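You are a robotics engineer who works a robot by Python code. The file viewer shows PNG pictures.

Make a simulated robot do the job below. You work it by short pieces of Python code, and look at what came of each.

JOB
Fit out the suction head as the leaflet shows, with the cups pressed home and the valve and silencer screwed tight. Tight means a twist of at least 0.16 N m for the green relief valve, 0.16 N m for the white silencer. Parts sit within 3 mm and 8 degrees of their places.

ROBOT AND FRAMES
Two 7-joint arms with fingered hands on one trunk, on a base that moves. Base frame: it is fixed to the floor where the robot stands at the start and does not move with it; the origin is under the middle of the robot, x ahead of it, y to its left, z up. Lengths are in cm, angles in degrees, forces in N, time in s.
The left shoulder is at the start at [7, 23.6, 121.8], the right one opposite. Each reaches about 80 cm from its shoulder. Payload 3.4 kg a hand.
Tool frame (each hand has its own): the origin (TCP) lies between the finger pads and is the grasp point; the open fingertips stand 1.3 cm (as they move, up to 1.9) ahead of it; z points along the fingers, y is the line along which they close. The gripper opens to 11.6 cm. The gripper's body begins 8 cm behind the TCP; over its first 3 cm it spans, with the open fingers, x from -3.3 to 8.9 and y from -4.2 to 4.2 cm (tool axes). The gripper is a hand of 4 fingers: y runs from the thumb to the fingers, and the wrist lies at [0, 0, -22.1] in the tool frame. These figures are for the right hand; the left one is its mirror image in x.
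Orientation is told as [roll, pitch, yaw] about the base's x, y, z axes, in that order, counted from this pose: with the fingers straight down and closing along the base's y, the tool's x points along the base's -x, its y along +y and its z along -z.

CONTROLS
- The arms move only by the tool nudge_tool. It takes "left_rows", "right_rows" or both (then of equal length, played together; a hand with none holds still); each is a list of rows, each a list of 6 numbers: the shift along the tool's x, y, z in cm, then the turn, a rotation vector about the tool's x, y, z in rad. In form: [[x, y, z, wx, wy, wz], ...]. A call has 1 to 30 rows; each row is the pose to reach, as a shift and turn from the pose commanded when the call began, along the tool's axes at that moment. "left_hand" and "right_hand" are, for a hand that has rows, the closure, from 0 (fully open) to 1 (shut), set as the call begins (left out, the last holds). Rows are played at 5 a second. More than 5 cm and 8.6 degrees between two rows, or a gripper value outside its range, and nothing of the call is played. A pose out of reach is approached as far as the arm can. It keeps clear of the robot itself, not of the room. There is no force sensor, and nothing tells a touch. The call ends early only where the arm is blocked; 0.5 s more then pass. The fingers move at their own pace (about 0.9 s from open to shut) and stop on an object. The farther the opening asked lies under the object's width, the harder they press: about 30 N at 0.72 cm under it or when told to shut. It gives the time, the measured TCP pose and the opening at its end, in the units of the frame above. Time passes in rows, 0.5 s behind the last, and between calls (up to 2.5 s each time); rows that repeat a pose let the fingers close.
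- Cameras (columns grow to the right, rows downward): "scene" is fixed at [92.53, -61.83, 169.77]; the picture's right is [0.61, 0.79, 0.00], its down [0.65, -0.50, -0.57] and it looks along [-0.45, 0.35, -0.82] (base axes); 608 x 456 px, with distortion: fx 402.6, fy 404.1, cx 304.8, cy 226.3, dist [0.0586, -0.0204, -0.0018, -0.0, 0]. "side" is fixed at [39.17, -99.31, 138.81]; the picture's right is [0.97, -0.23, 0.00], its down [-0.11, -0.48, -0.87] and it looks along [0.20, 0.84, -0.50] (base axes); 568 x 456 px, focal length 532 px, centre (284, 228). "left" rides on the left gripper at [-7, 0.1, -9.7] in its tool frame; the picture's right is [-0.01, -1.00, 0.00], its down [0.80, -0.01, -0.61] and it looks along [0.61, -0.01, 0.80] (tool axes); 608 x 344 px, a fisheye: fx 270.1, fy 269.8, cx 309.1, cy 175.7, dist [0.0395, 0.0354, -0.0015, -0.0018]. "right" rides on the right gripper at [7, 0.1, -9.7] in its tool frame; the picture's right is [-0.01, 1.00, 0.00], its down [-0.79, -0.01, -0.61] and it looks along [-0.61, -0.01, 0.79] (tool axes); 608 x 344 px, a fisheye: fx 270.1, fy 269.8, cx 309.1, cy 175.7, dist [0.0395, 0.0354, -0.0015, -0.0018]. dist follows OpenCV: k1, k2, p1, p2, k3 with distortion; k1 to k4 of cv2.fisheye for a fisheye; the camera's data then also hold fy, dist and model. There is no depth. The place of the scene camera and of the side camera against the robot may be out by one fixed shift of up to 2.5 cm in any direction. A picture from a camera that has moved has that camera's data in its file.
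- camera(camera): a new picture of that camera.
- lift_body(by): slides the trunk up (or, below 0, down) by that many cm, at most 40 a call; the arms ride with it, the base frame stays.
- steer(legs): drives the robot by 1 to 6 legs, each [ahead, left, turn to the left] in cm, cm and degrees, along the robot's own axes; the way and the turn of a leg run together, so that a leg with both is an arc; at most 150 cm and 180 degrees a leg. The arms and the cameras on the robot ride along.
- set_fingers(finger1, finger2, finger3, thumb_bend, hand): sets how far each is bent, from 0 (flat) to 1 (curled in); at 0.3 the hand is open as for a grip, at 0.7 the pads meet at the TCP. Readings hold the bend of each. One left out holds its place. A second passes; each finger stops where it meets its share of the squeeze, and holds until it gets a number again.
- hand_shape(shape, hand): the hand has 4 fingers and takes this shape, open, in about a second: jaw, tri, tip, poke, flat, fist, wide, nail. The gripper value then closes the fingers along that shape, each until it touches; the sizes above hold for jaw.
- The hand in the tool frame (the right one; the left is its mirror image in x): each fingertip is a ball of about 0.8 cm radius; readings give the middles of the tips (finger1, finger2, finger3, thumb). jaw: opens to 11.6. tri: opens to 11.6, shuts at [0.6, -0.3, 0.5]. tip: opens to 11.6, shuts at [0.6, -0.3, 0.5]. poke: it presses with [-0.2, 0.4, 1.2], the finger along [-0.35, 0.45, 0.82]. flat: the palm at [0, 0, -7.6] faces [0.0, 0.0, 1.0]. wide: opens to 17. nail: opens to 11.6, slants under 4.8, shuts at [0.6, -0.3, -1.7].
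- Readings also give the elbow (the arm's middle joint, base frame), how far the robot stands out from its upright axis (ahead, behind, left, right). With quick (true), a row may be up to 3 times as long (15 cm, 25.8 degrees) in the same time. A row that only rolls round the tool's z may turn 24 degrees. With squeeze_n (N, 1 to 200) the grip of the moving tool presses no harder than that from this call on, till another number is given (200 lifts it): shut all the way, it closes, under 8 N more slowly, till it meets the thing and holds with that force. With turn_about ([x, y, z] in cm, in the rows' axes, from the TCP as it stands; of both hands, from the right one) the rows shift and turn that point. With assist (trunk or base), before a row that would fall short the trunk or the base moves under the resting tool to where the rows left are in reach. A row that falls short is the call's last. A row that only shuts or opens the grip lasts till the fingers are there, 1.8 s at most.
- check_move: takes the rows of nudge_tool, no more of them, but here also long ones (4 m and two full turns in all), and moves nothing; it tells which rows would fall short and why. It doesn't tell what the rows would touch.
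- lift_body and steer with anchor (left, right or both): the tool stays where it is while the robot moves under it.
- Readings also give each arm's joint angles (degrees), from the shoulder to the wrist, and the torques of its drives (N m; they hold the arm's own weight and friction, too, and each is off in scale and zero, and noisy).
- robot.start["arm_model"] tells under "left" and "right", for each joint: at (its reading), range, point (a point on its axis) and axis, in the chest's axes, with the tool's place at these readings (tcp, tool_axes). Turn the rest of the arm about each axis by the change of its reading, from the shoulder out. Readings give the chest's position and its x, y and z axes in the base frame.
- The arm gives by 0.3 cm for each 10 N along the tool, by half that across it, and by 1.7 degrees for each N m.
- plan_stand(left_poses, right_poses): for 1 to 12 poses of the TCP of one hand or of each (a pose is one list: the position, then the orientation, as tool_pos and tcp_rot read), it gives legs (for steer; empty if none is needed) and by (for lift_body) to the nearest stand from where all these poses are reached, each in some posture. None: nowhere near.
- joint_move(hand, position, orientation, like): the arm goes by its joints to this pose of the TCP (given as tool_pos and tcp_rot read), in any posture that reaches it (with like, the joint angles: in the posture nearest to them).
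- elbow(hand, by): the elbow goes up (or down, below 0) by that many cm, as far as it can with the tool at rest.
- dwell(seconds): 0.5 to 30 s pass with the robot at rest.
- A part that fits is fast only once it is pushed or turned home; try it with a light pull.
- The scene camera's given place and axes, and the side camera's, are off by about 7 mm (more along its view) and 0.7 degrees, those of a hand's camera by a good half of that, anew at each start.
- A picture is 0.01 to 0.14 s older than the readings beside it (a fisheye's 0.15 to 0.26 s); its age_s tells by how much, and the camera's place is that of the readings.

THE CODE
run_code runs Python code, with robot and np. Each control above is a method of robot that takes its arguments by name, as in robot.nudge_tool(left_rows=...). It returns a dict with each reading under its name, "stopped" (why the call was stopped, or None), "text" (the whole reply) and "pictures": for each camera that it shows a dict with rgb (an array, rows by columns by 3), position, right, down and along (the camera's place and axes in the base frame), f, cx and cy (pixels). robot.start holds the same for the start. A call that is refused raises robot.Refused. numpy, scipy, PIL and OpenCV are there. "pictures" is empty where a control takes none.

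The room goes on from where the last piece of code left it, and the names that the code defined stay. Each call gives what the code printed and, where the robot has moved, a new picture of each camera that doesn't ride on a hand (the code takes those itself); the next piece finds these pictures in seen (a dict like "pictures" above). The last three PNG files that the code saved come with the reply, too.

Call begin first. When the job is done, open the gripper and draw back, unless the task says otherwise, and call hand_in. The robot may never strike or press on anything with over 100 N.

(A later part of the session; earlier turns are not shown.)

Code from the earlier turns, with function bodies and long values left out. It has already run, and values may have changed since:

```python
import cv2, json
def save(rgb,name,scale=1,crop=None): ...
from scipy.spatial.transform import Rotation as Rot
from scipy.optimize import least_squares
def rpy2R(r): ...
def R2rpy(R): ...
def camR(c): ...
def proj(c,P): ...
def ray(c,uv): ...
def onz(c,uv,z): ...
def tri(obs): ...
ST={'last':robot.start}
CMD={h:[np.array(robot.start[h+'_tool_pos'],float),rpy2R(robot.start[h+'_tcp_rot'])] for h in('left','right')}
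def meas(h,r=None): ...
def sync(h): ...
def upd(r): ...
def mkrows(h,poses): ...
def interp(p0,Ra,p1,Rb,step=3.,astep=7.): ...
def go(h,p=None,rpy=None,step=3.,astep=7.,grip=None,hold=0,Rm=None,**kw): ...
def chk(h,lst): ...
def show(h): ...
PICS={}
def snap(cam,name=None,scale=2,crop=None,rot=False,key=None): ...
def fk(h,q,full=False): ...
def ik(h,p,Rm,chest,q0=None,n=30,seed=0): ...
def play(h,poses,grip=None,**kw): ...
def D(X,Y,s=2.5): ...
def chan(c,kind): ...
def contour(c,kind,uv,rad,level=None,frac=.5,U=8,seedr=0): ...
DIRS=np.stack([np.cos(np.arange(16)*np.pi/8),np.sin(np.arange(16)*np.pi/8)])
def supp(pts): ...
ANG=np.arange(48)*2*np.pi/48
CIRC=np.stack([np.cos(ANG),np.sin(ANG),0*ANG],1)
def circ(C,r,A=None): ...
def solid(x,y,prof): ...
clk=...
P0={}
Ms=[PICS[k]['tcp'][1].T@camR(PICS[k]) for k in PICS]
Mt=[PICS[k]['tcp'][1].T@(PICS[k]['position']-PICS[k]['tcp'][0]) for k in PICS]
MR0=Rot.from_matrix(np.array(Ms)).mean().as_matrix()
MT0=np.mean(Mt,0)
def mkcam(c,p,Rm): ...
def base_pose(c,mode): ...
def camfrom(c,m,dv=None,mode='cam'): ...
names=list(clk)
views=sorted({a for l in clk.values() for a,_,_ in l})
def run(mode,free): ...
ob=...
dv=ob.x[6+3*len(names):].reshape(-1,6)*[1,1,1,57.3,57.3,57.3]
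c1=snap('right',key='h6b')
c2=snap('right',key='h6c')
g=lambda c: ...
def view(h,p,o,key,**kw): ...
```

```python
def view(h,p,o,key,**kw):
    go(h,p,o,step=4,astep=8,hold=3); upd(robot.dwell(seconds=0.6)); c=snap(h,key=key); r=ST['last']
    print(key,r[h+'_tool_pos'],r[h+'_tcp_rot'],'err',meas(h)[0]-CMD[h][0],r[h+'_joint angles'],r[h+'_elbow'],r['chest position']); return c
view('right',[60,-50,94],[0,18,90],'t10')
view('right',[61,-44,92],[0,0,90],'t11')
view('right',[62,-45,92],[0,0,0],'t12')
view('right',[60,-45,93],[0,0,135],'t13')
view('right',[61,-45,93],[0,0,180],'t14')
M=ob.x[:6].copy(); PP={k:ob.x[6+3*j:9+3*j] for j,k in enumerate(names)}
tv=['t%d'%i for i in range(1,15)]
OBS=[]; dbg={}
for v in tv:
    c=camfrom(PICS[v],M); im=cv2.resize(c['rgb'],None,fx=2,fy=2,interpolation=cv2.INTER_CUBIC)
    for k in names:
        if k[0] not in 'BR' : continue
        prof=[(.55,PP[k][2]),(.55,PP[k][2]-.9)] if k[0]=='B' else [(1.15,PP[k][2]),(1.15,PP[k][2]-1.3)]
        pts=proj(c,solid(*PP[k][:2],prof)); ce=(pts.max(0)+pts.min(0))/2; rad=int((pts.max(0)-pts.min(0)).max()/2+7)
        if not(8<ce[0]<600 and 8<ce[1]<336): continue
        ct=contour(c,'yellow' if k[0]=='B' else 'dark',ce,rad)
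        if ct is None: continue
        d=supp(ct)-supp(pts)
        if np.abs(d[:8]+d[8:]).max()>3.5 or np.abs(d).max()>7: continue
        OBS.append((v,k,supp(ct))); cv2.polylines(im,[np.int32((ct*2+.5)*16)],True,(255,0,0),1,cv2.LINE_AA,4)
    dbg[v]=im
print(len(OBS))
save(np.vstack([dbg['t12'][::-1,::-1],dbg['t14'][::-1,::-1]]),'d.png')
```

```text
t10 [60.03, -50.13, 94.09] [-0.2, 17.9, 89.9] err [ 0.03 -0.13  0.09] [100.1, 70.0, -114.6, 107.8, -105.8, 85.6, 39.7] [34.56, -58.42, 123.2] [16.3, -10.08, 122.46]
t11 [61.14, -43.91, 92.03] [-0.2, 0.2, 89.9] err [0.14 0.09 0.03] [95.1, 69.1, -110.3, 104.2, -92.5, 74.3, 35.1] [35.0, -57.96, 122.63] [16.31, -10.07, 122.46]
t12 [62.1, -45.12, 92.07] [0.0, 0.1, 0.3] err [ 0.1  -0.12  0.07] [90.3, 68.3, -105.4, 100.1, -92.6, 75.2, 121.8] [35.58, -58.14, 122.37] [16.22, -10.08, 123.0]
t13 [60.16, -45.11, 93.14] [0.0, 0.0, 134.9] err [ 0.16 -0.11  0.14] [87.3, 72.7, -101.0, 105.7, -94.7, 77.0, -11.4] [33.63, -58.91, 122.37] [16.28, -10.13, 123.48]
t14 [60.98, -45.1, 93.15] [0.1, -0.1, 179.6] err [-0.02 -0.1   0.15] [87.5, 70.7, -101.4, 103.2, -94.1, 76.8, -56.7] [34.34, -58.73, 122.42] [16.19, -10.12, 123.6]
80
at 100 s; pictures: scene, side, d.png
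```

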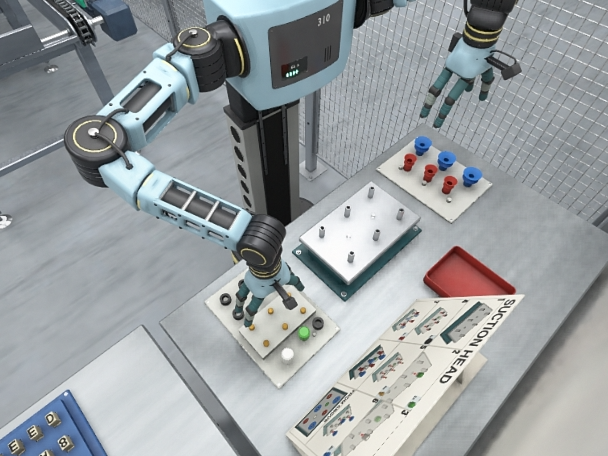

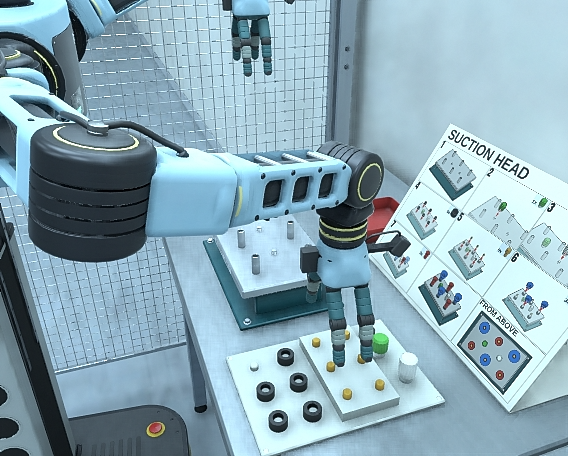

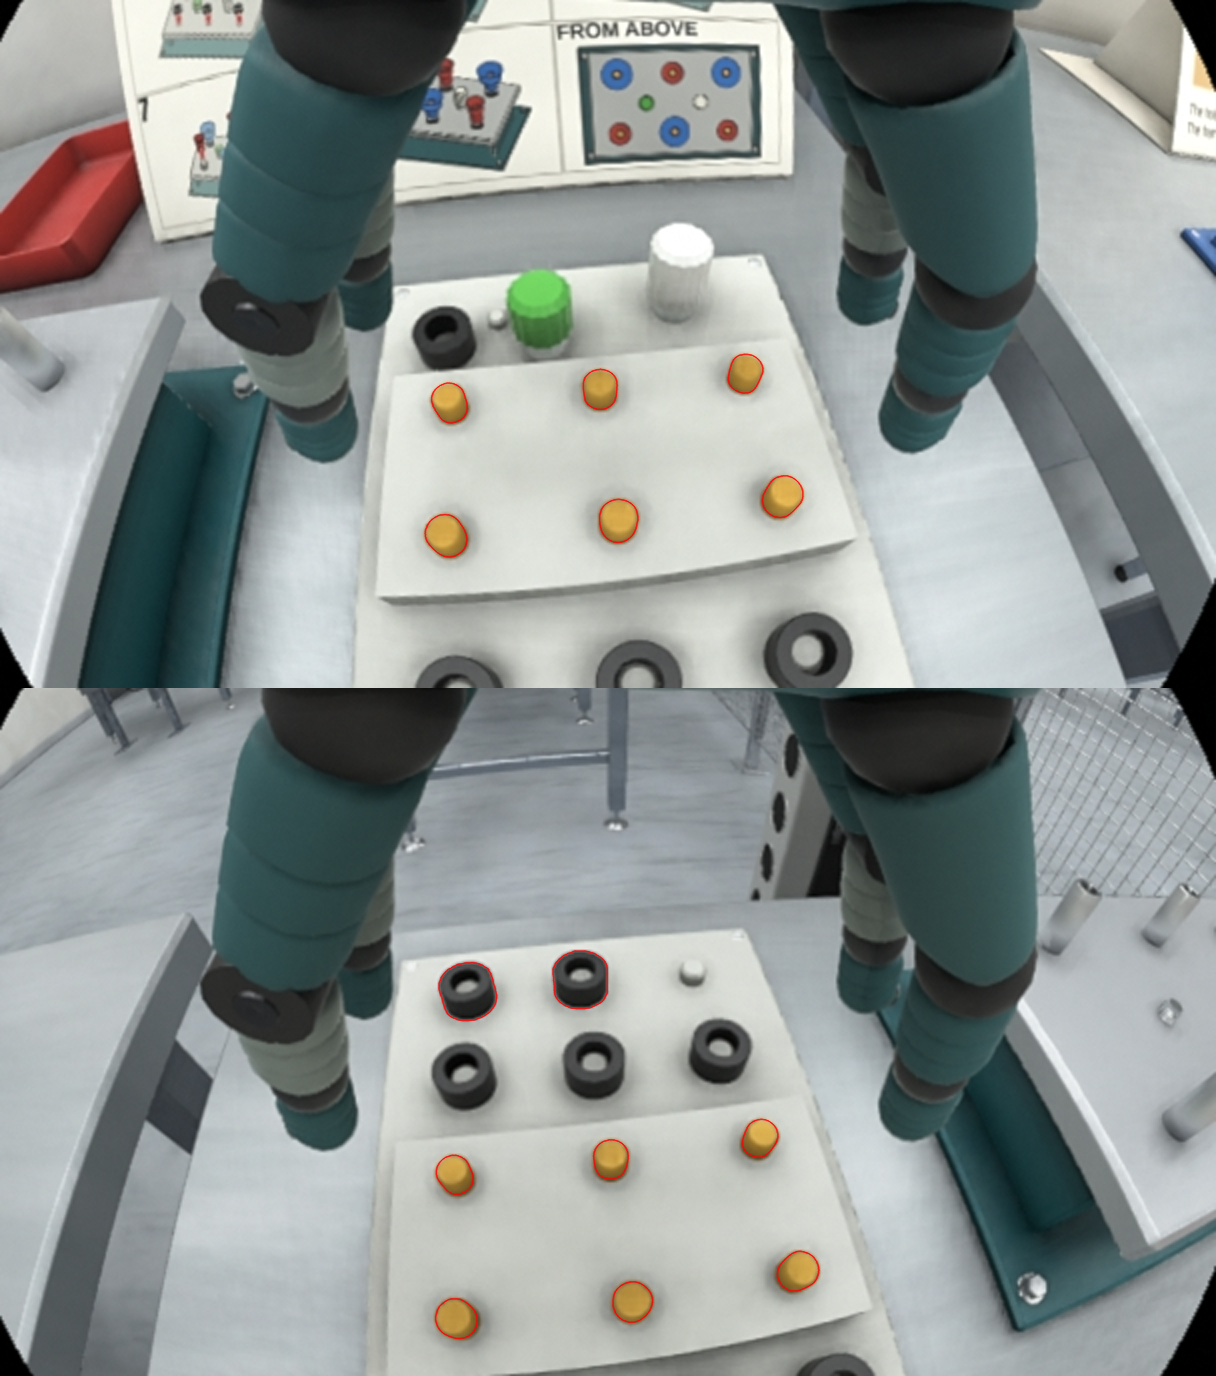

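```python
OBS=[]
for v in tv:
    c=camfrom(PICS[v],M)
    for k in names:
        if k[0] not in 'BR' : continue
        prof=[(.55,PP[k][2]),(.55,PP[k][2]-.9)] if k[0]=='B' else [(1.05,PP[k][2]),(1.05,PP[k][2]-1.3)]
        pts=proj(c,solid(*PP[k][:2],prof)); ce=(pts.max(0)+pts.min(0))/2; rad=int((pts.max(0)-pts.min(0)).max()/2+7)
        if not(8<ce[0]<600 and 8<ce[1]<336): continue
        ct=contour(c,'yellow' if k[0]=='B' else 'dark',ce,rad)
        if ct is None: continue
        d=supp(ct)-supp(pts)
        if np.abs(d[:8]+d[8:]).max()>4 or np.abs(d).max()>7: continue
        OBS.append((v,k,supp(ct)))
print(len(OBS))
on=[k for k in names if k[0] in 'BR']
def BA(mode,sp=.05,sr=.0015):
    n=len(on)
    def res(x):
        m=x[:6]; g=x[6:14]; P=x[14:14+2*n].reshape(-1,2); dv=x[14+2*n:].reshape(-1,6)
        cams={v:camfrom(PICS[v],m,dv[i],mode) for i,v in enumerate(tv)}
        pb=[(g[0]-.05,g[1]),(g[0],g[1]-.05),(g[0],g[2])]; pr=[(g[3]-.05,g[4]),(g[3],g[4]-.05),(g[3],g[5])]
        sol={k:solid(*P[j],pb if k[0]=='B' else pr) for j,k in enumerate(on)}
        out=[(supp(proj(cams[v],sol[k]))+g[6 if k[0]=='B' else 7]-s)/0.5 for v,k,s in OBS]
        out.append(m/np.array([.4]*3+[.007]*3)); out.append(g[6:]/.3)
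        out.append((dv/np.array([[sp]*3+[sr]*3 if int(v[1:])>6 else [.1]*3+[.004]*3 for v in tv])).ravel())
        return np.concatenate(out)
    x0=np.r_[M,.55,85.7,84.8,1.05,84.3,83,0,0,np.ravel([PP[k][:2] for k in on]),np.zeros(6*len(tv))]
    o=least_squares(res,x0,loss='soft_l1',max_nfev=15)
    print(mode,'rms',o.fun[:16*len(OBS)].std()*.5,'mount',o.x[:3],np.degrees(o.x[3:6]),'geo',o.x[6:14])
    print((o.x[14+2*n:].reshape(-1,6)*[1,1,1,57.3,57.3,57.3])); return o
o1=BA('cam'); o2=BA('tcp')
for j,k in enumerate(on): print(k,o1.x[14+2*j:16+2*j],o2.x[14+2*j:16+2*j])
```

```text
78
cam rms 0.18166382318633237 mount [0.09 0.44 0.14] [-0.38 -0.46 -0.16] geo [ 0.58 85.63 84.73  1.28 84.42 83.04  0.02  0.03]
[[ 0.01  0.03  0.05 -0.19 -0.05 -0.03]
 [-0.03 -0.07  0.06 -0.11 -0.08 -0.05]
 [-0.01  0.02  0.18 -0.15  0.26 -0.04]
 [ 0.02  0.07 -0.01  0.23 -0.11 -1.15]
 [-0.01 -0.01 -0.09 -0.    0.08 -0.27]
 [ 0.05  0.03 -0.02 -0.08 -0.02  0.14]
 [ 0.    0.03  0.03  0.   -0.01  0.14]
 [-0.08 -0.09 -0.06  0.08  0.01  0.  ]
 [-0.05  0.07  0.01 -0.03 -0.06  0.  ]
 [-0.02 -0.08  0.    0.14  0.01 -0.  ]
 [ 0.    0.09 -0.03  0.03  0.   -0.01]
 [ 0.05 -0.09 -0.09 -0.01 -0.04  0.03]
 [ 0.03 -0.03  0.04  0.03 -0.01  0.08]
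 [ 0.    0.03 -0.06  0.01 -0.   -0.07]]
tcp rms 0.1857873279505729 mount [0.14 0.38 0.09] [-0.25 -0.54 -0.43] geo [ 0.59 85.63 84.73  1.24 84.4  83.02  0.02  0.03]
[[-0.01  0.02  0.05 -0.01  0.04 -0.08]
 [-0.05 -0.07  0.08 -0.05 -0.01 -0.15]
 [-0.06  0.04 -0.03  0.29  0.18 -0.08]
 [ 0.01  0.02 -0.05  0.03 -0.22 -1.19]
 [-0.01  0.07 -0.1   0.04  0.17 -0.32]
 [ 0.05  0.03 -0.03 -0.11  0.06  0.1 ]
 [ 0.01  0.01  0.01 -0.02  0.01  0.06]
 [-0.13  0.05  0.08 -0.01  0.17 -0.03]
 [-0.    0.09  0.05  0.08  0.   -0.  ]
 [ 0.09 -0.   -0.01 -0.02 -0.17  0.01]
 [-0.02 -0.12  0.05  0.07 -0.01 -0.01]
 [-0.06 -0.    0.02  0.01 -0.11 -0.08]
 [-0.06  0.03 -0.04 -0.01 -0.04  0.01]
 [ 0.02  0.13 -0.09 -0.13 -0.01  0.03]]
B1 [ 59.79 -39.62] [ 59.8  -39.68]
B2 [ 60.4  -45.09] [ 60.43 -45.16]
B3 [ 61.01 -50.56] [ 61.07 -50.65]
B4 [ 64.76 -39.07] [ 64.79 -39.1 ]
B5 [ 65.37 -44.54] [ 65.42 -44.59]
B6 [ 65.98 -50.01] [ 66.06 -50.07]
R1 [ 54.83 -40.2 ] [ 54.83 -40.2 ]
R2 [ 55.47 -45.63] [ 55.47 -45.63]
R3 [ 56.   -51.11] [ 56.   -51.11]
R4 [ 50.48 -46.24] [ 50.48 -46.24]
R5 [ 51.06 -51.66] [ 51.06 -51.66]
R6 [ 68.83 -37.9 ] [ 68.81 -37.95]
at 100 s; pictures: none, as the robot has not moved
```

```python
M=o1.x[:6].copy()
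OBS=[]
for v in tv:
    c=camfrom(PICS[v],M)
    for k in on:
        prof=[(.58,85.63),(.58,84.73)] if k[0]=='B' else [(1.22,84.35),(1.22,83.0)]
        pts=proj(c,solid(*PP[k][:2],prof)); ce=(pts.max(0)+pts.min(0))/2; rad=int((pts.max(0)-pts.min(0)).max()/2+7)
        if not(8<ce[0]<600 and 8<ce[1]<336): continue
        ct=contour(c,'yellow' if k[0]=='B' else 'dark',ce,rad)
        if ct is None: continue
        d=supp(ct)-supp(pts)
        if np.abs(d[:8]+d[8:]).max()>3 or np.abs(d).max()>7: continue
        OBS.append((v,k,supp(ct)))
print(len(OBS))
o1=BA('cam',.07,.0015); o2=BA('tcp',.07,.0015)
for j,k in enumerate(on): print(k,o1.x[14+2*j:16+2*j],o2.x[14+2*j:16+2*j])
def zoom(c,P,half=30,s=8,rot=True,over=None):
    uv=proj(c,P)[0]; 
    A=np.array([[s,0,-(uv[0]-half)*s],[0,s,-(uv[1]-half)*s]],float)
    im=cv2.warpAffine(c['rgb'],A,(2*half*s,2*half*s),flags=cv2.INTER_CUBIC)
    for pts,col in (over or []):
        q=proj(c,pts)*s+A[:,2]; cv2.polylines(im,[np.int32(q*16)],True,col,1,cv2.LINE_AA,4)
    return np.ascontiguousarray(im[::-1,::-1]) if rot else im
cams={v:camfrom(PICS[v],o1.x[:6],o1.x[14+2*len(on):].reshape(-1,6)[i]) for i,v in enumerate(tv)}
save(np.vstack([np.hstack([zoom(cams[v],[69.1,-42.2,85],40,5) for v in('t9','t12','t7')]),np.hstack([zoom(cams[v],[71.1,-47.9,85],40,5) for v in('t9','t12','t7')]),np.hstack([zoom(camfrom(PICS[v],M),PP['U2'],20,10) for v in('h6c','h4','t8')])]),'d.png')
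```

```text
117
cam rms 0.19375465644657894 mount [0.08 0.43 0.2 ] [-0.32 -0.54 -0.12] geo [ 0.58 85.65 84.75  1.32 84.35 82.98  0.07 -0.05]
[[ 0.01 -0.    0.13  0.06  0.06  0.07]
 [ 0.   -0.09  0.1   0.14  0.16  0.03]
 [-0.09  0.03  0.25 -0.   -0.05 -0.02]
 [-0.01  0.07 -0.01  0.29 -0.1  -1.17]
 [-0.04 -0.03 -0.13  0.15 -0.03 -0.32]
 [ 0.1   0.05 -0.03 -0.13  0.11  0.12]
 [-0.01  0.03  0.02  0.01 -0.03  0.09]
 [-0.09 -0.1  -0.08  0.17 -0.    0.01]
 [-0.04  0.07 -0.01  0.01  0.    0.02]
 [-0.04 -0.04  0.02  0.01  0.02 -0.07]
 [-0.    0.09 -0.04  0.04 -0.01 -0.03]
 [ 0.06 -0.1  -0.08  0.24 -0.03  0.05]
 [ 0.04 -0.05  0.06  0.02  0.01  0.06]
 [ 0.02  0.01 -0.05 -0.02 -0.04 -0.08]]
tcp rms 0.1996979778429378 mount [0.07 0.37 0.17] [-0.37 -0.48 -0.15] geo [ 0.58 85.64 84.74  1.31 84.35 82.98  0.02  0.01]
[[-0.04  0.03  0.11  0.14 -0.05  0.04]
 [-0.06 -0.08  0.12  0.09  0.09 -0.03]
 [-0.08  0.04 -0.05  0.19  0.31 -0.11]
 [-0.    0.01 -0.07  0.01 -0.13 -1.17]
 [-0.05  0.07 -0.14  0.19 -0.   -0.38]
 [ 0.09  0.09 -0.04 -0.05  0.05  0.06]
 [ 0.    0.02 -0.01 -0.01  0.02  0.05]
 [-0.17  0.07  0.08  0.08 -0.11 -0.11]
 [ 0.01  0.09  0.09 -0.02  0.01  0.02]
 [ 0.09  0.06  0.01 -0.02  0.02  0.01]
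 [-0.03 -0.15  0.07  0.27 -0.1  -0.  ]
 [-0.12  0.01  0.02  0.02 -0.47 -0.06]
 [-0.05  0.06 -0.03 -0.08  0.03  0.  ]
 [ 0.04  0.15 -0.09 -0.1   0.09  0.02]]
B1 [ 59.81 -39.63] [ 59.83 -39.68]
B2 [ 60.41 -45.08] [ 60.43 -45.14]
B3 [ 61.02 -50.54] [ 61.04 -50.6 ]
B4 [ 64.77 -39.08] [ 64.79 -39.13]
B5 [ 65.37 -44.54] [ 65.39 -44.59]
B6 [ 65.97 -49.99] [ 66.   -50.05]
R1 [ 54.87 -40.17] [ 54.88 -40.24]
R2 [ 55.48 -45.63] [ 55.5  -45.69]
R3 [ 55.97 -51.11] [ 55.98 -51.18]
R4 [ 50.52 -46.23] [ 50.53 -46.3 ]
R5 [ 51.12 -51.63] [ 51.13 -51.69]
R6 [ 68.85 -37.87] [ 68.88 -37.91]
at 100 s; pictures: d.png
```

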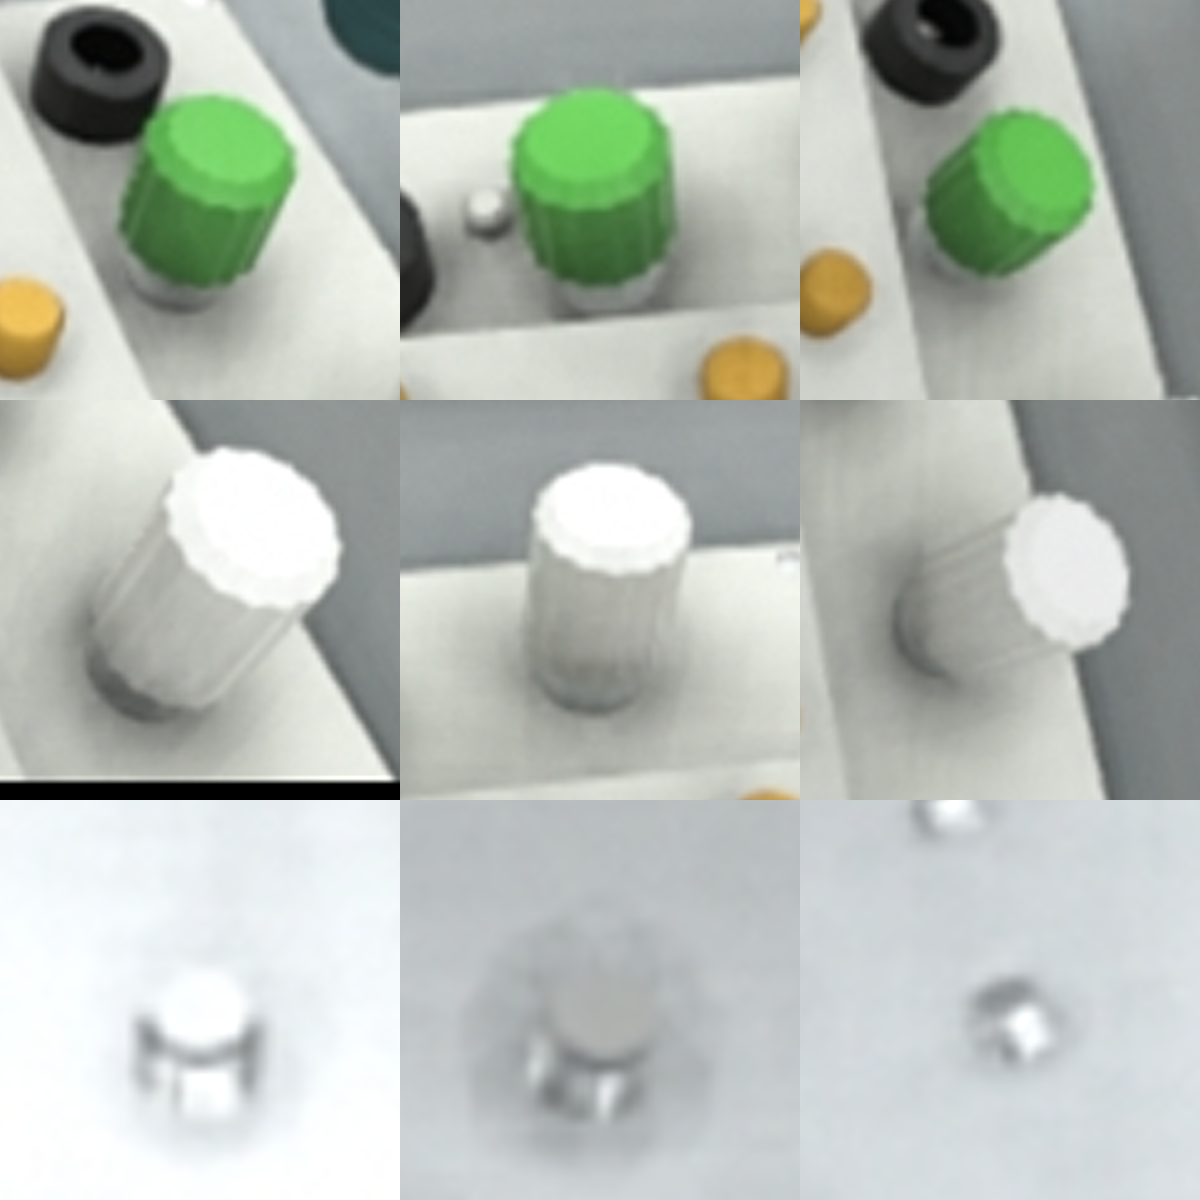

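```python
M=(o1.x[:6]+o2.x[:6])/2
for j,k in enumerate(on): PP[k]=np.r_[(o1.x[14+2*j:16+2*j]+o2.x[14+2*j:16+2*j])/2,85.65 if k[0]=='B' else 84.35]
go('right',[58,-42,101],[0,0,90],step=4,astep=8)
view('right',[58,-25,97],[0,0,90],'h7')
view('right',[57.5,-17,96.5],[0,0,90],'h8')
view('right',[56.5,-9,96.5],[0,0,90],'h9')
view('right',[57,-14,96.5],[0,0,135],'h10')
view('right',[57,-15,96.5],[0,0,180],'h11')
view('right',[57,-16,96.5],[0,0,45],'h12')
view('right',[57,-20,96.5],[0,0,10],'h13')
hv=['h%d'%i for i in range(7,14)]
rows=[]
for v in ['h7','h8','h11']:
    c=camfrom(PICS[v],M)
    rows.append(np.hstack([zoom(c,PP[k]-[0,0,1.3],33,4,over=[(circ(PP[k],.55),(255,0,0)),(circ(PP[k]-[0,0,3.2],.55),(255,0,0))]) for k in ['S2','S3','S5','S6']]))
save(np.vstack(rows),'d.png')
```

```text
h7 [58.1, -25.07, 97.07] [0.1, -0.1, 90.0] err [ 0.1  -0.07  0.07] [84.9, 47.1, -92.7, 114.1, -95.9, 85.4, 67.2] [43.47, -51.63, 121.96] [16.29, -10.08, 123.95]
h8 [57.5, -17.02, 96.62] [0.1, -0.1, 90.0] err [ 0.   -0.02  0.12] [87.0, 32.0, -95.0, 108.5, -94.6, 84.4, 76.7] [47.29, -45.94, 121.94] [16.35, -9.98, 123.54]
h9 [56.6, -9.06, 96.44] [0.1, 0.0, 90.0] err [ 0.1  -0.06 -0.06] [86.0, 16.6, -94.3, 99.6, -94.8, 85.2, 83.2] [49.78, -38.95, 121.72] [16.37, -9.98, 123.57]
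h10 [57.15, -14.1, 96.46] [-0.1, -0.1, 134.6] err [ 0.15 -0.1  -0.04] [87.0, 26.4, -95.3, 106.0, -94.6, 84.2, 35.1] [48.44, -43.43, 121.97] [16.37, -10.0, 123.57]
h11 [57.1, -15.12, 96.57] [0.1, -0.1, 179.8] err [ 0.1  -0.12  0.07] [86.7, 28.1, -96.3, 106.8, -95.3, 83.4, -10.8] [48.21, -43.91, 122.5] [16.22, -9.89, 124.39]
h12 [57.12, -16.06, 96.65] [0.1, 0.1, 44.9] err [ 0.12 -0.06  0.15] [81.9, 30.4, -91.6, 107.8, -98.4, 86.7, 122.7] [47.66, -44.87, 120.83] [16.42, -9.96, 124.63]
h13 [57.06, -20.07, 96.7] [-0.2, 0.1, 10.0] err [ 0.06 -0.07  0.2 ] [80.2, 38.4, -89.7, 112.4, -99.5, 87.6, 154.2] [45.91, -48.73, 120.64] [16.41, -9.98, 124.63]
at 121 s; pictures: scene, side, d.png
```

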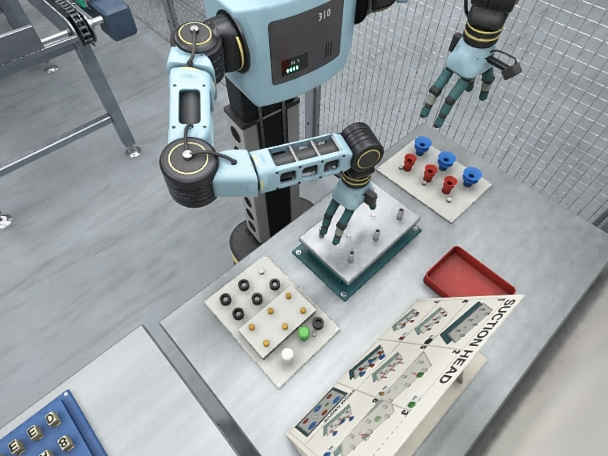

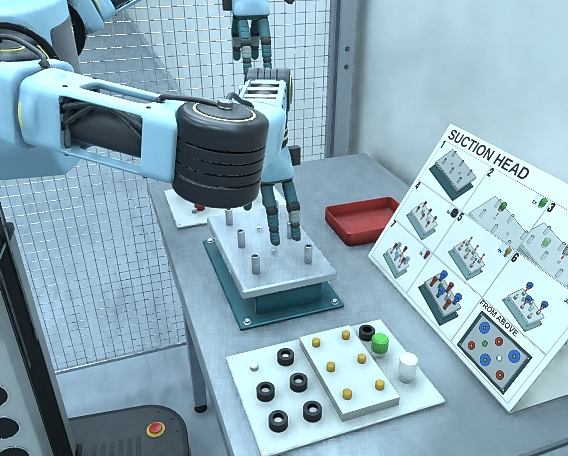

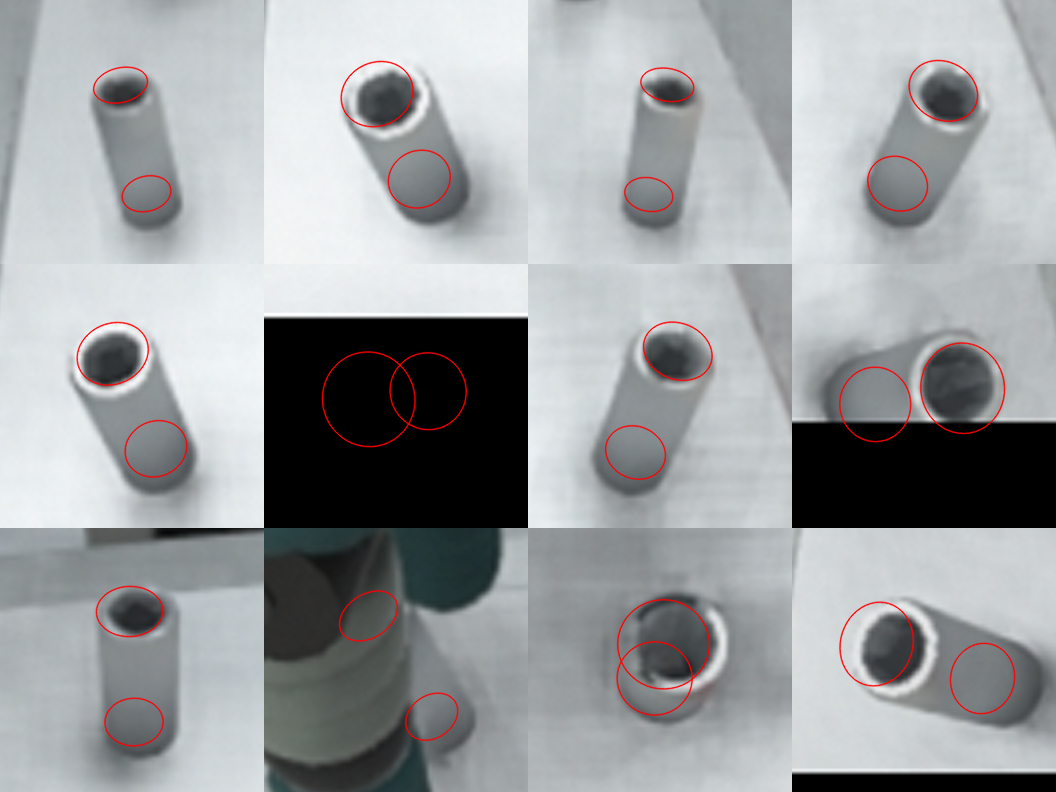

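```python
from scipy.ndimage import map_coordinates, gaussian_filter
def find_edges(ch,uv,nrm,rng=3.,pol=1,minc=6.):
    # pol=+1: channel rises along the normal
    s=np.arange(-rng-.5,rng+.51,.125); P=uv[:,None,:]+s[None,:,None]*nrm[:,None,:]
    tg=np.stack([-nrm[:,1],nrm[:,0]],1); v=0
    for t in(-.7,0,.7):
        Q=P+t*tg[:,None,:]; v=v+map_coordinates(ch,[Q[...,1],Q[...,0]],order=3,mode='nearest',prefilter=False)/3
    g=(v[:,8:]-v[:,:-8]); g=np.abs(g) if pol==0 else g*pol; ss=s[4:-4]
    i=g.argmax(1); m=g[np.arange(len(i)),i]; ok=(m>minc)&(i>0)&(i<len(ss)-1)
    ok&=(uv[:,0]>4)&(uv[:,0]<ch.shape[1]-5)&(uv[:,1]>4)&(uv[:,1]<ch.shape[0]-5)
    return uv+ss[i][:,None]*nrm,ok,m
def finger_mask(c):
    im=c['rgb'].astype(np.int16); Rr,G,B=im[...,0],im[...,1],im[...,2]
    m=((G-Rr>18)&(B-Rr>15)&(np.abs(G-B)<30)).astype(np.uint8)
    m=cv2.morphologyEx(m,cv2.MORPH_OPEN,np.ones((3,3),np.uint8))
    return cv2.dilate(m,np.ones((7,7),np.uint8))
def cyl_samples(c,xy,r,z0,z1,ns=8,sides=True,bottom=True,topfar=False):
    # returns angle, height fraction
    d=c['position'][:2]-np.array(xy); a0=np.arctan2(d[1],d[0]); ph=np.arccos(min(r/np.linalg.norm(d),.99)); A=[];F=[];T=[]
    if sides:
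        for sg in(-1,1):
            for f in np.linspace(.08,.92,ns): A.append(a0+sg*ph);F.append(f);T.append(0)
    if bottom:
        for a in np.linspace(-ph,ph,11)[1:-1]: A.append(a0+a);F.append(0);T.append(1)
    if topfar:
        for a in np.linspace(ph,2*np.pi-ph,13)[1:-1]: A.append(a0+a);F.append(1);T.append(1)
    return np.array(A),np.array(F),np.array(T)
def P3(xy,r,z,A): return np.stack([xy[0]+r*np.cos(A),xy[1]+r*np.sin(A),z+0*A],1)
def normals(c,xy,r,z,A,T):
    X=P3(xy,r,z,A); u=proj(c,X); tg=np.where(T[:,None]==1,np.stack([-np.sin(A),np.cos(A),0*A],1),np.array([0,0,1.]))
    t=proj(c,X+.01*tg)-u; t/=np.linalg.norm(t,axis=1)[:,None]; n=np.stack([-t[:,1],t[:,0]],1)
    o=proj(c,P3(xy,r+.01,z,A))-u; n*=np.sign((n*o).sum(1))[:,None]
    return u,n
GI={'S1':(-1,1),'S2':(-1,0),'S3':(-1,-1),'S4':(1,1),'S5':(1,0),'S6':(1,-1),'U1':(0,.5),'U2':(0,-.5)}
def hxy(H,k):
    i,j=GI[k]; t=np.radians(H[2]); a=i*H[3]/2; b=j*H[4]
    return np.array([H[0]+a*np.cos(t)-b*np.sin(t),H[1]+a*np.sin(t)+b*np.cos(t)])
def head_obs(c,H,keys,rng=3.,zlo=None,bore=True):
    ch=chan(c,'light'); fm=finger_mask(c); out=[]
    for k in keys:
        xy=hxy(H,k); A,F,T=cyl_samples(c,xy,H[7],H[6],H[5],bottom=zlo is None)
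        if zlo is not None: f0=(zlo-H[6])/(H[5]-H[6]); F=f0+(1-f0)*F
        sets=[(A,F,T,7,5.)]
        if bore: sets.append((np.arange(16)*np.pi/8,np.ones(16),np.ones(16),8,15.))
        for A,F,T,ri,mc in sets:
            u,n=normals(c,xy,H[ri],H[6]+F*(H[5]-H[6]),A,T); q,ok,m=find_edges(ch,u,n,rng if ri==7 else min(rng,2.5),1,mc)
            ui=np.clip(np.int32(q),0,[607,343]); ok&=fm[ui[:,1],ui[:,0]]==0
            if ok.sum()>3: out.append((k,ri,A[ok],F[ok],q[ok],n[ok]))
    return out
def head_res(c,H,obs):
    if not obs: return np.zeros(0)
    X=np.concatenate([P3(hxy(H,k),H[ri],H[6]+F*(H[5]-H[6]),A) for k,ri,A,F,q,n in obs])
    return ((proj(c,X)-np.concatenate([o[4] for o in obs]))*np.concatenate([o[5] for o in obs])).sum(1)
H=np.array([57.13,-15.3,6.1,9.55,9.0,92.68,89.1,.65,.45]); DV=np.zeros((len(hv),6)); SK=['S1','S2','S3','S4','S5','S6']
for it,rg in enumerate([4,3,2,1.5]):
    ob_=[head_obs(camfrom(PICS[v],M,DV[i]),H,SK,rg) for i,v in enumerate(hv)]
    def res(x):
        dv=x[9:].reshape(-1,6)
        return np.concatenate([head_res(camfrom(PICS[v],M,dv[i]),x[:9],ob_[i])/.4 for i,v in enumerate(hv)]+[(dv/np.array([.07]*3+[.0015]*3)).ravel()*2])
    o=least_squares(res,np.r_[H,DV.ravel()],loss='soft_l1',max_nfev=10); H=o.x[:9]; DV=o.x[9:].reshape(-1,6)
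    print(H.round(3).tolist(),np.median(np.abs(o.fun))*.4,len(o.fun))
print(DV*[1,1,1,57.3,57.3,57.3])
rows=[]
for v in ['h7','h9','h11','h12']:
    c=camfrom(PICS[v],M,DV[hv.index(v)]); row=[]
    for k in ['S1','S2','S4','S6']:
        xy=hxy(H,k); row.append(zoom(c,np.r_[xy,91.3],33,4,over=[(circ(np.r_[xy,H[5]],H[7]),(255,0,0)),(circ(np.r_[xy,H[5]],H[8]),(255,255,0)),(circ(np.r_[xy,H[6]],H[7]),(255,0,0))]))
    for k in ['U1','U2']:
        xy=hxy(H,k); row.append(zoom(c,np.r_[xy,89.6],11,12,over=[(circ(np.r_[xy,H[6]+.8],.4),(255,0,0)),(circ(np.r_[xy,H[6]],.5),(255,0,0))]))
    rows.append(np.hstack(row))
save(np.vstack(rows),'d.png')
```

```text
[57.17, -15.253, 6.158, 9.6, 9.004, 92.591, 89.188, 0.694, 0.459] 0.1776206199075909 1281
[57.165, -15.242, 6.347, 9.61, 9.011, 92.586, 89.174, 0.699, 0.471] 0.1319172385743615 1312
[57.164, -15.24, 6.35, 9.613, 9.011, 92.584, 89.171, 0.698, 0.471] 0.12542964640833995 1294
[57.164, -15.24, 6.349, 9.614, 9.01, 92.584, 89.171, 0.698, 0.471] 0.12516601556616028 1288
[[-0.08  0.07 -0.01  0.08  0.07  0.1 ]
 [ 0.02 -0.02  0.07  0.02  0.03  0.  ]
 [-0.11  0.07 -0.04  0.02  0.01 -0.05]
 [ 0.07 -0.1  -0.01  0.02  0.01 -0.01]
 [ 0.03 -0.16 -0.01  0.02  0.03  0.07]
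 [ 0.   -0.01  0.    0.01 -0.01  0.  ]
 [-0.01  0.08  0.02 -0.   -0.03 -0.07]]
at 121 s; pictures: d.png
```

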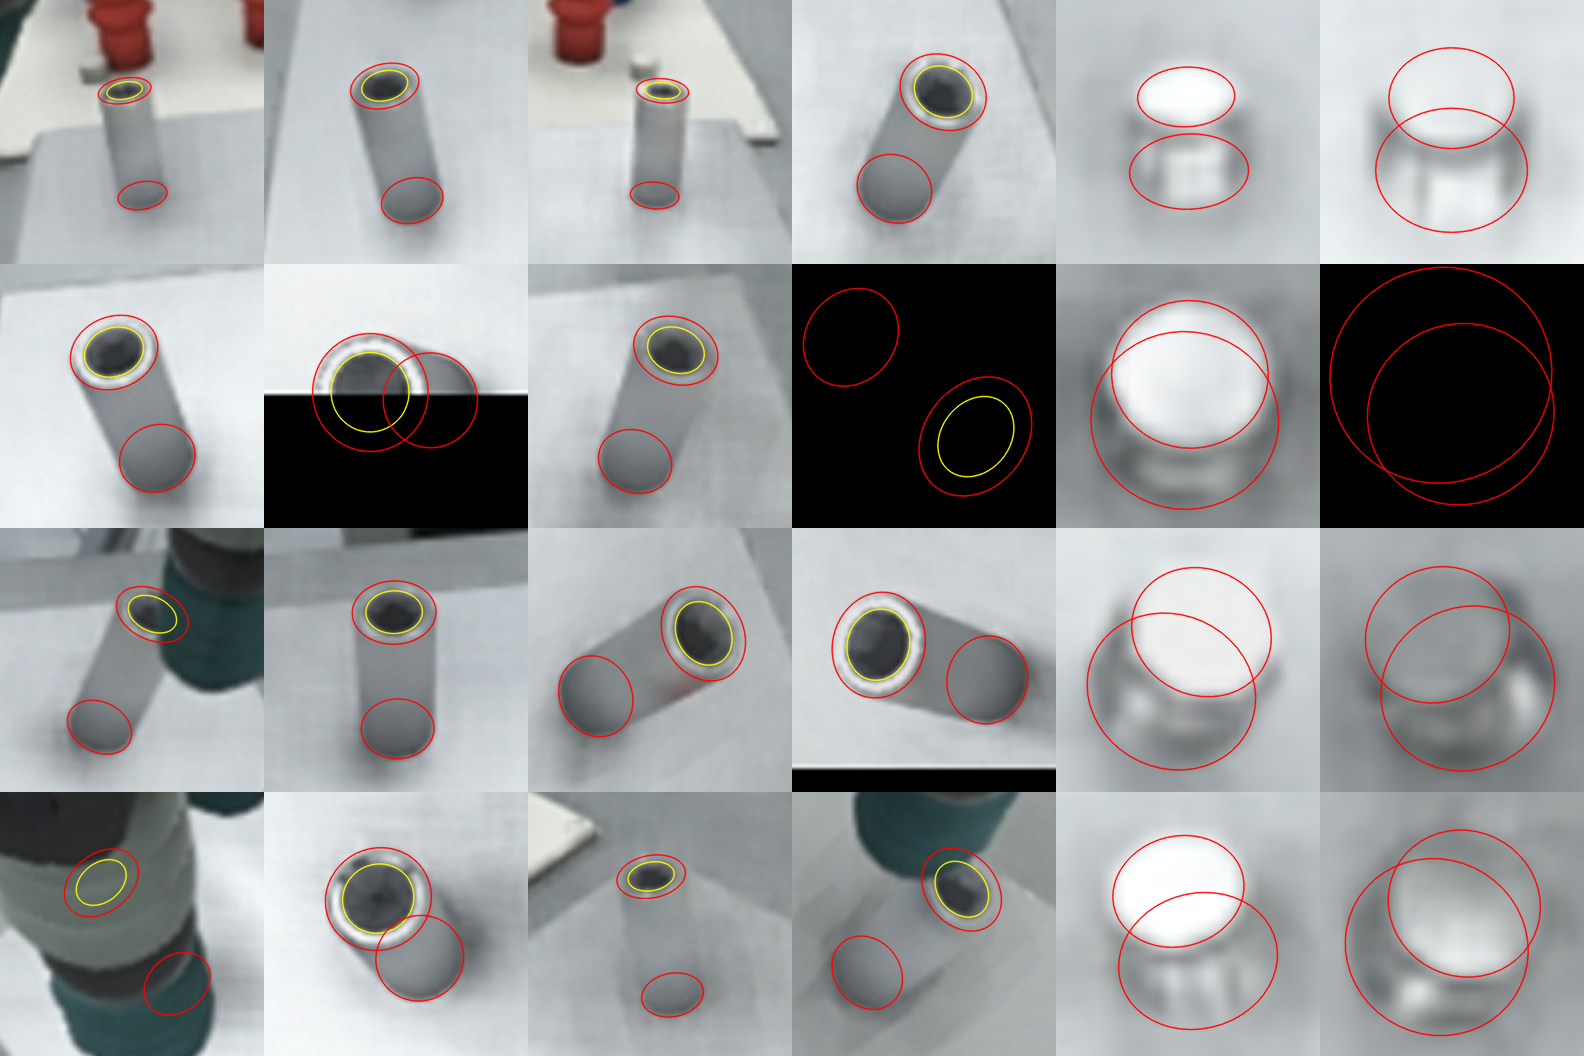

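```python
H0=H.copy()
cams={v:camfrom(PICS[v],o1.x[:6],o1.x[14+2*len(on):].reshape(-1,6)[i]) for i,v in enumerate(tv)}
vo=[]
for v in tv:
    c=cams[v]; pts=proj(c,solid(69.1,-42.2,[(1.3,86.3),(1.3,84)])); ce=(pts.max(0)+pts.min(0))/2; rad=int((pts.max(0)-pts.min(0)).max()/2+7)
    ct=contour(c,'green',ce,rad,level=28)
    if ct is not None and np.abs(supp(ct)-supp(pts)).max()<5: vo.append((v,supp(ct)))
vp=lambda x:[(x[2]-.25,x[3]),(x[2],x[3]-.25),(x[2],x[4])]
o=least_squares(lambda x:np.concatenate([supp(proj(cams[v],solid(x[0],x[1],vp(x))))-s for v,s in vo]),[69.1,-42.2,1.3,86.3,84],loss='soft_l1',f_scale=.4)
print('valve',o.x,o.fun.std(),[v for v,s in vo]); VX=o.x
wo=[]
for v in ['t2','t3','t5','t6','t7','t9','t12']:
    c=cams[v]; pts=proj(c,circ([71.15,-47.9,86.8],1.25)); ce=(pts.max(0)+pts.min(0))/2; rad=int((pts.max(0)-pts.min(0)).max()/2+7)
    b=c['rgb'][...,2]; top=np.median(b[int(ce[1])-2:int(ce[1])+3,int(ce[0])-2:int(ce[0])+3])
    cc=dict(c); cc['rgb']=np.repeat(c['rgb'][...,2:],3,2)
    ct=contour(cc,'light',ce,rad,level=top-25)
    if ct is not None and np.abs(supp(ct)-supp(pts)).max()<5: wo.append((v,supp(ct)))
wp=lambda x:[(x[2]-.2,x[3]),(x[2],x[3]-.2)]
o=least_squares(lambda x:np.concatenate([supp(proj(cams[v],solid(x[0],x[1],wp(x))))-s for v,s in wo]),[71.1,-47.9,1.25,87],loss='soft_l1',f_scale=.4)
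print('sil',o.x,o.fun.std(),[v for v,s in wo]); WX=o.x
red=(255,0,0); yel=(255,255,0)
ov=[(circ([VX[0],VX[1],z],r),red) for r,z in vp(VX)]+[(circ([VX[0],VX[1],82.97],1.0),yel)]
ow=[(circ([WX[0],WX[1],z],r),red) for r,z in wp(WX)+[(WX[2],83.9)]]+[(circ([WX[0],WX[1],82.97],1.0),yel)]
orr=lambda k:[(circ(PP[k],1.3),red),(circ(PP[k],.75),yel),(circ(PP[k]-[0,0,1.38],1.3),red)]
save(np.vstack([np.hstack([zoom(cams[v],[69.1,-42.2,85],40,5,over=ov) for v in('t9','t12','t7')]),np.hstack([zoom(cams[v],[71.1,-47.9,85],40,5,over=ow) for v in('t9','t12','t7')]),np.hstack([zoom(cams[v],PP[k],25,8,over=orr(k)) for v,k in(('t11','R2'),('t12','R6'),('t3','R6'))])]),'d.png')
```

```text
valve [ 69.2  -42.15   1.27  86.49  84.32] 0.34817583748122527 ['t1', 't2', 't3', 't4', 't5', 't7', 't9', 't10', 't11', 't12', 't13']
sil [ 71.01 -47.93   1.23  87.22] 0.6234747050913931 ['t2', 't3', 't6', 't7', 't12']
at 121 s; pictures: d.png
```

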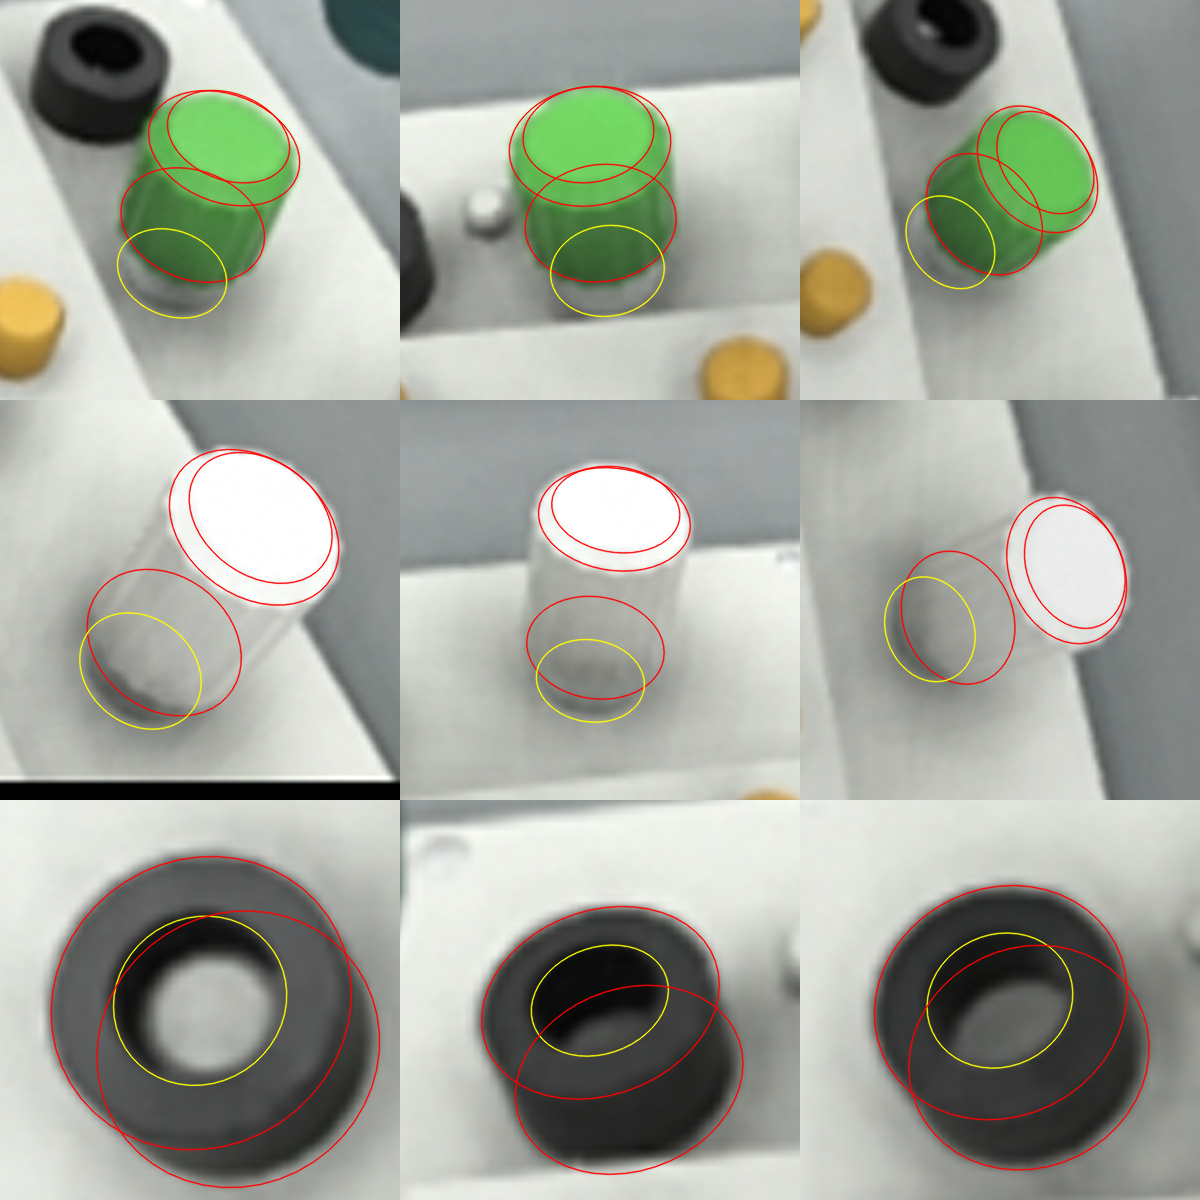

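```python
go('right',[58,-40,104],[0,0,90],step=4,astep=8)
ims=[]
for b in [0.0,0.15,0.8,0.9,1.0]:
    r=upd(robot.set_fingers(hand='right',finger1=0.6,thumb_bend=0.6,finger2=b,finger3=b)); print(b,r['right_width'],r['right_bend'],r['right_fingertips'])
    c=snap('right'); s=robot.camera(camera='side')['pictures']['side']; uv=proj(s,[58,-40,108])[0].astype(int)
    ims.append(np.hstack([c['rgb'][::-1,::-1],cv2.resize(s['rgb'][uv[1]-60:uv[1]+60,uv[0]-70:uv[0]+70],(400,344),interpolation=cv2.INTER_CUBIC)]))
save(np.vstack(ims),'d.png')
```

```text
0.0 3.68 [0.55, 0.0, 0.01, 0.6] [[1.96, 2.93, 0.83], [-1.87, 9.23, -1.1], [-1.91, -9.21, -1.18], [1.87, -2.27, 0.54]]
0.15 3.01 [0.6, 0.15, 0.15, 0.6] [[1.92, 2.33, 0.48], [-1.94, 8.07, -0.32], [-1.92, -8.0, -0.18], [1.87, -2.27, 0.54]]
0.8 3.01 [0.6, 0.61, 0.61, 0.6] [[1.92, 2.33, 0.48], [-1.85, 2.03, 0.92], [-1.92, -2.03, 0.89], [1.87, -2.27, 0.54]]
0.9 3.01 [0.6, 0.71, 0.71, 0.6] [[1.92, 2.33, 0.48], [-1.94, 0.49, 0.38], [-1.95, -0.58, 0.38], [1.87, -2.27, 0.54]]
1.0 3.01 [0.6, 0.71, 0.72, 0.6] [[1.92, 2.33, 0.48], [-1.98, 0.6, 0.21], [-1.93, -0.59, 0.3], [1.87, -2.27, 0.54]]
at 129 s; pictures: scene, side, d.png
```

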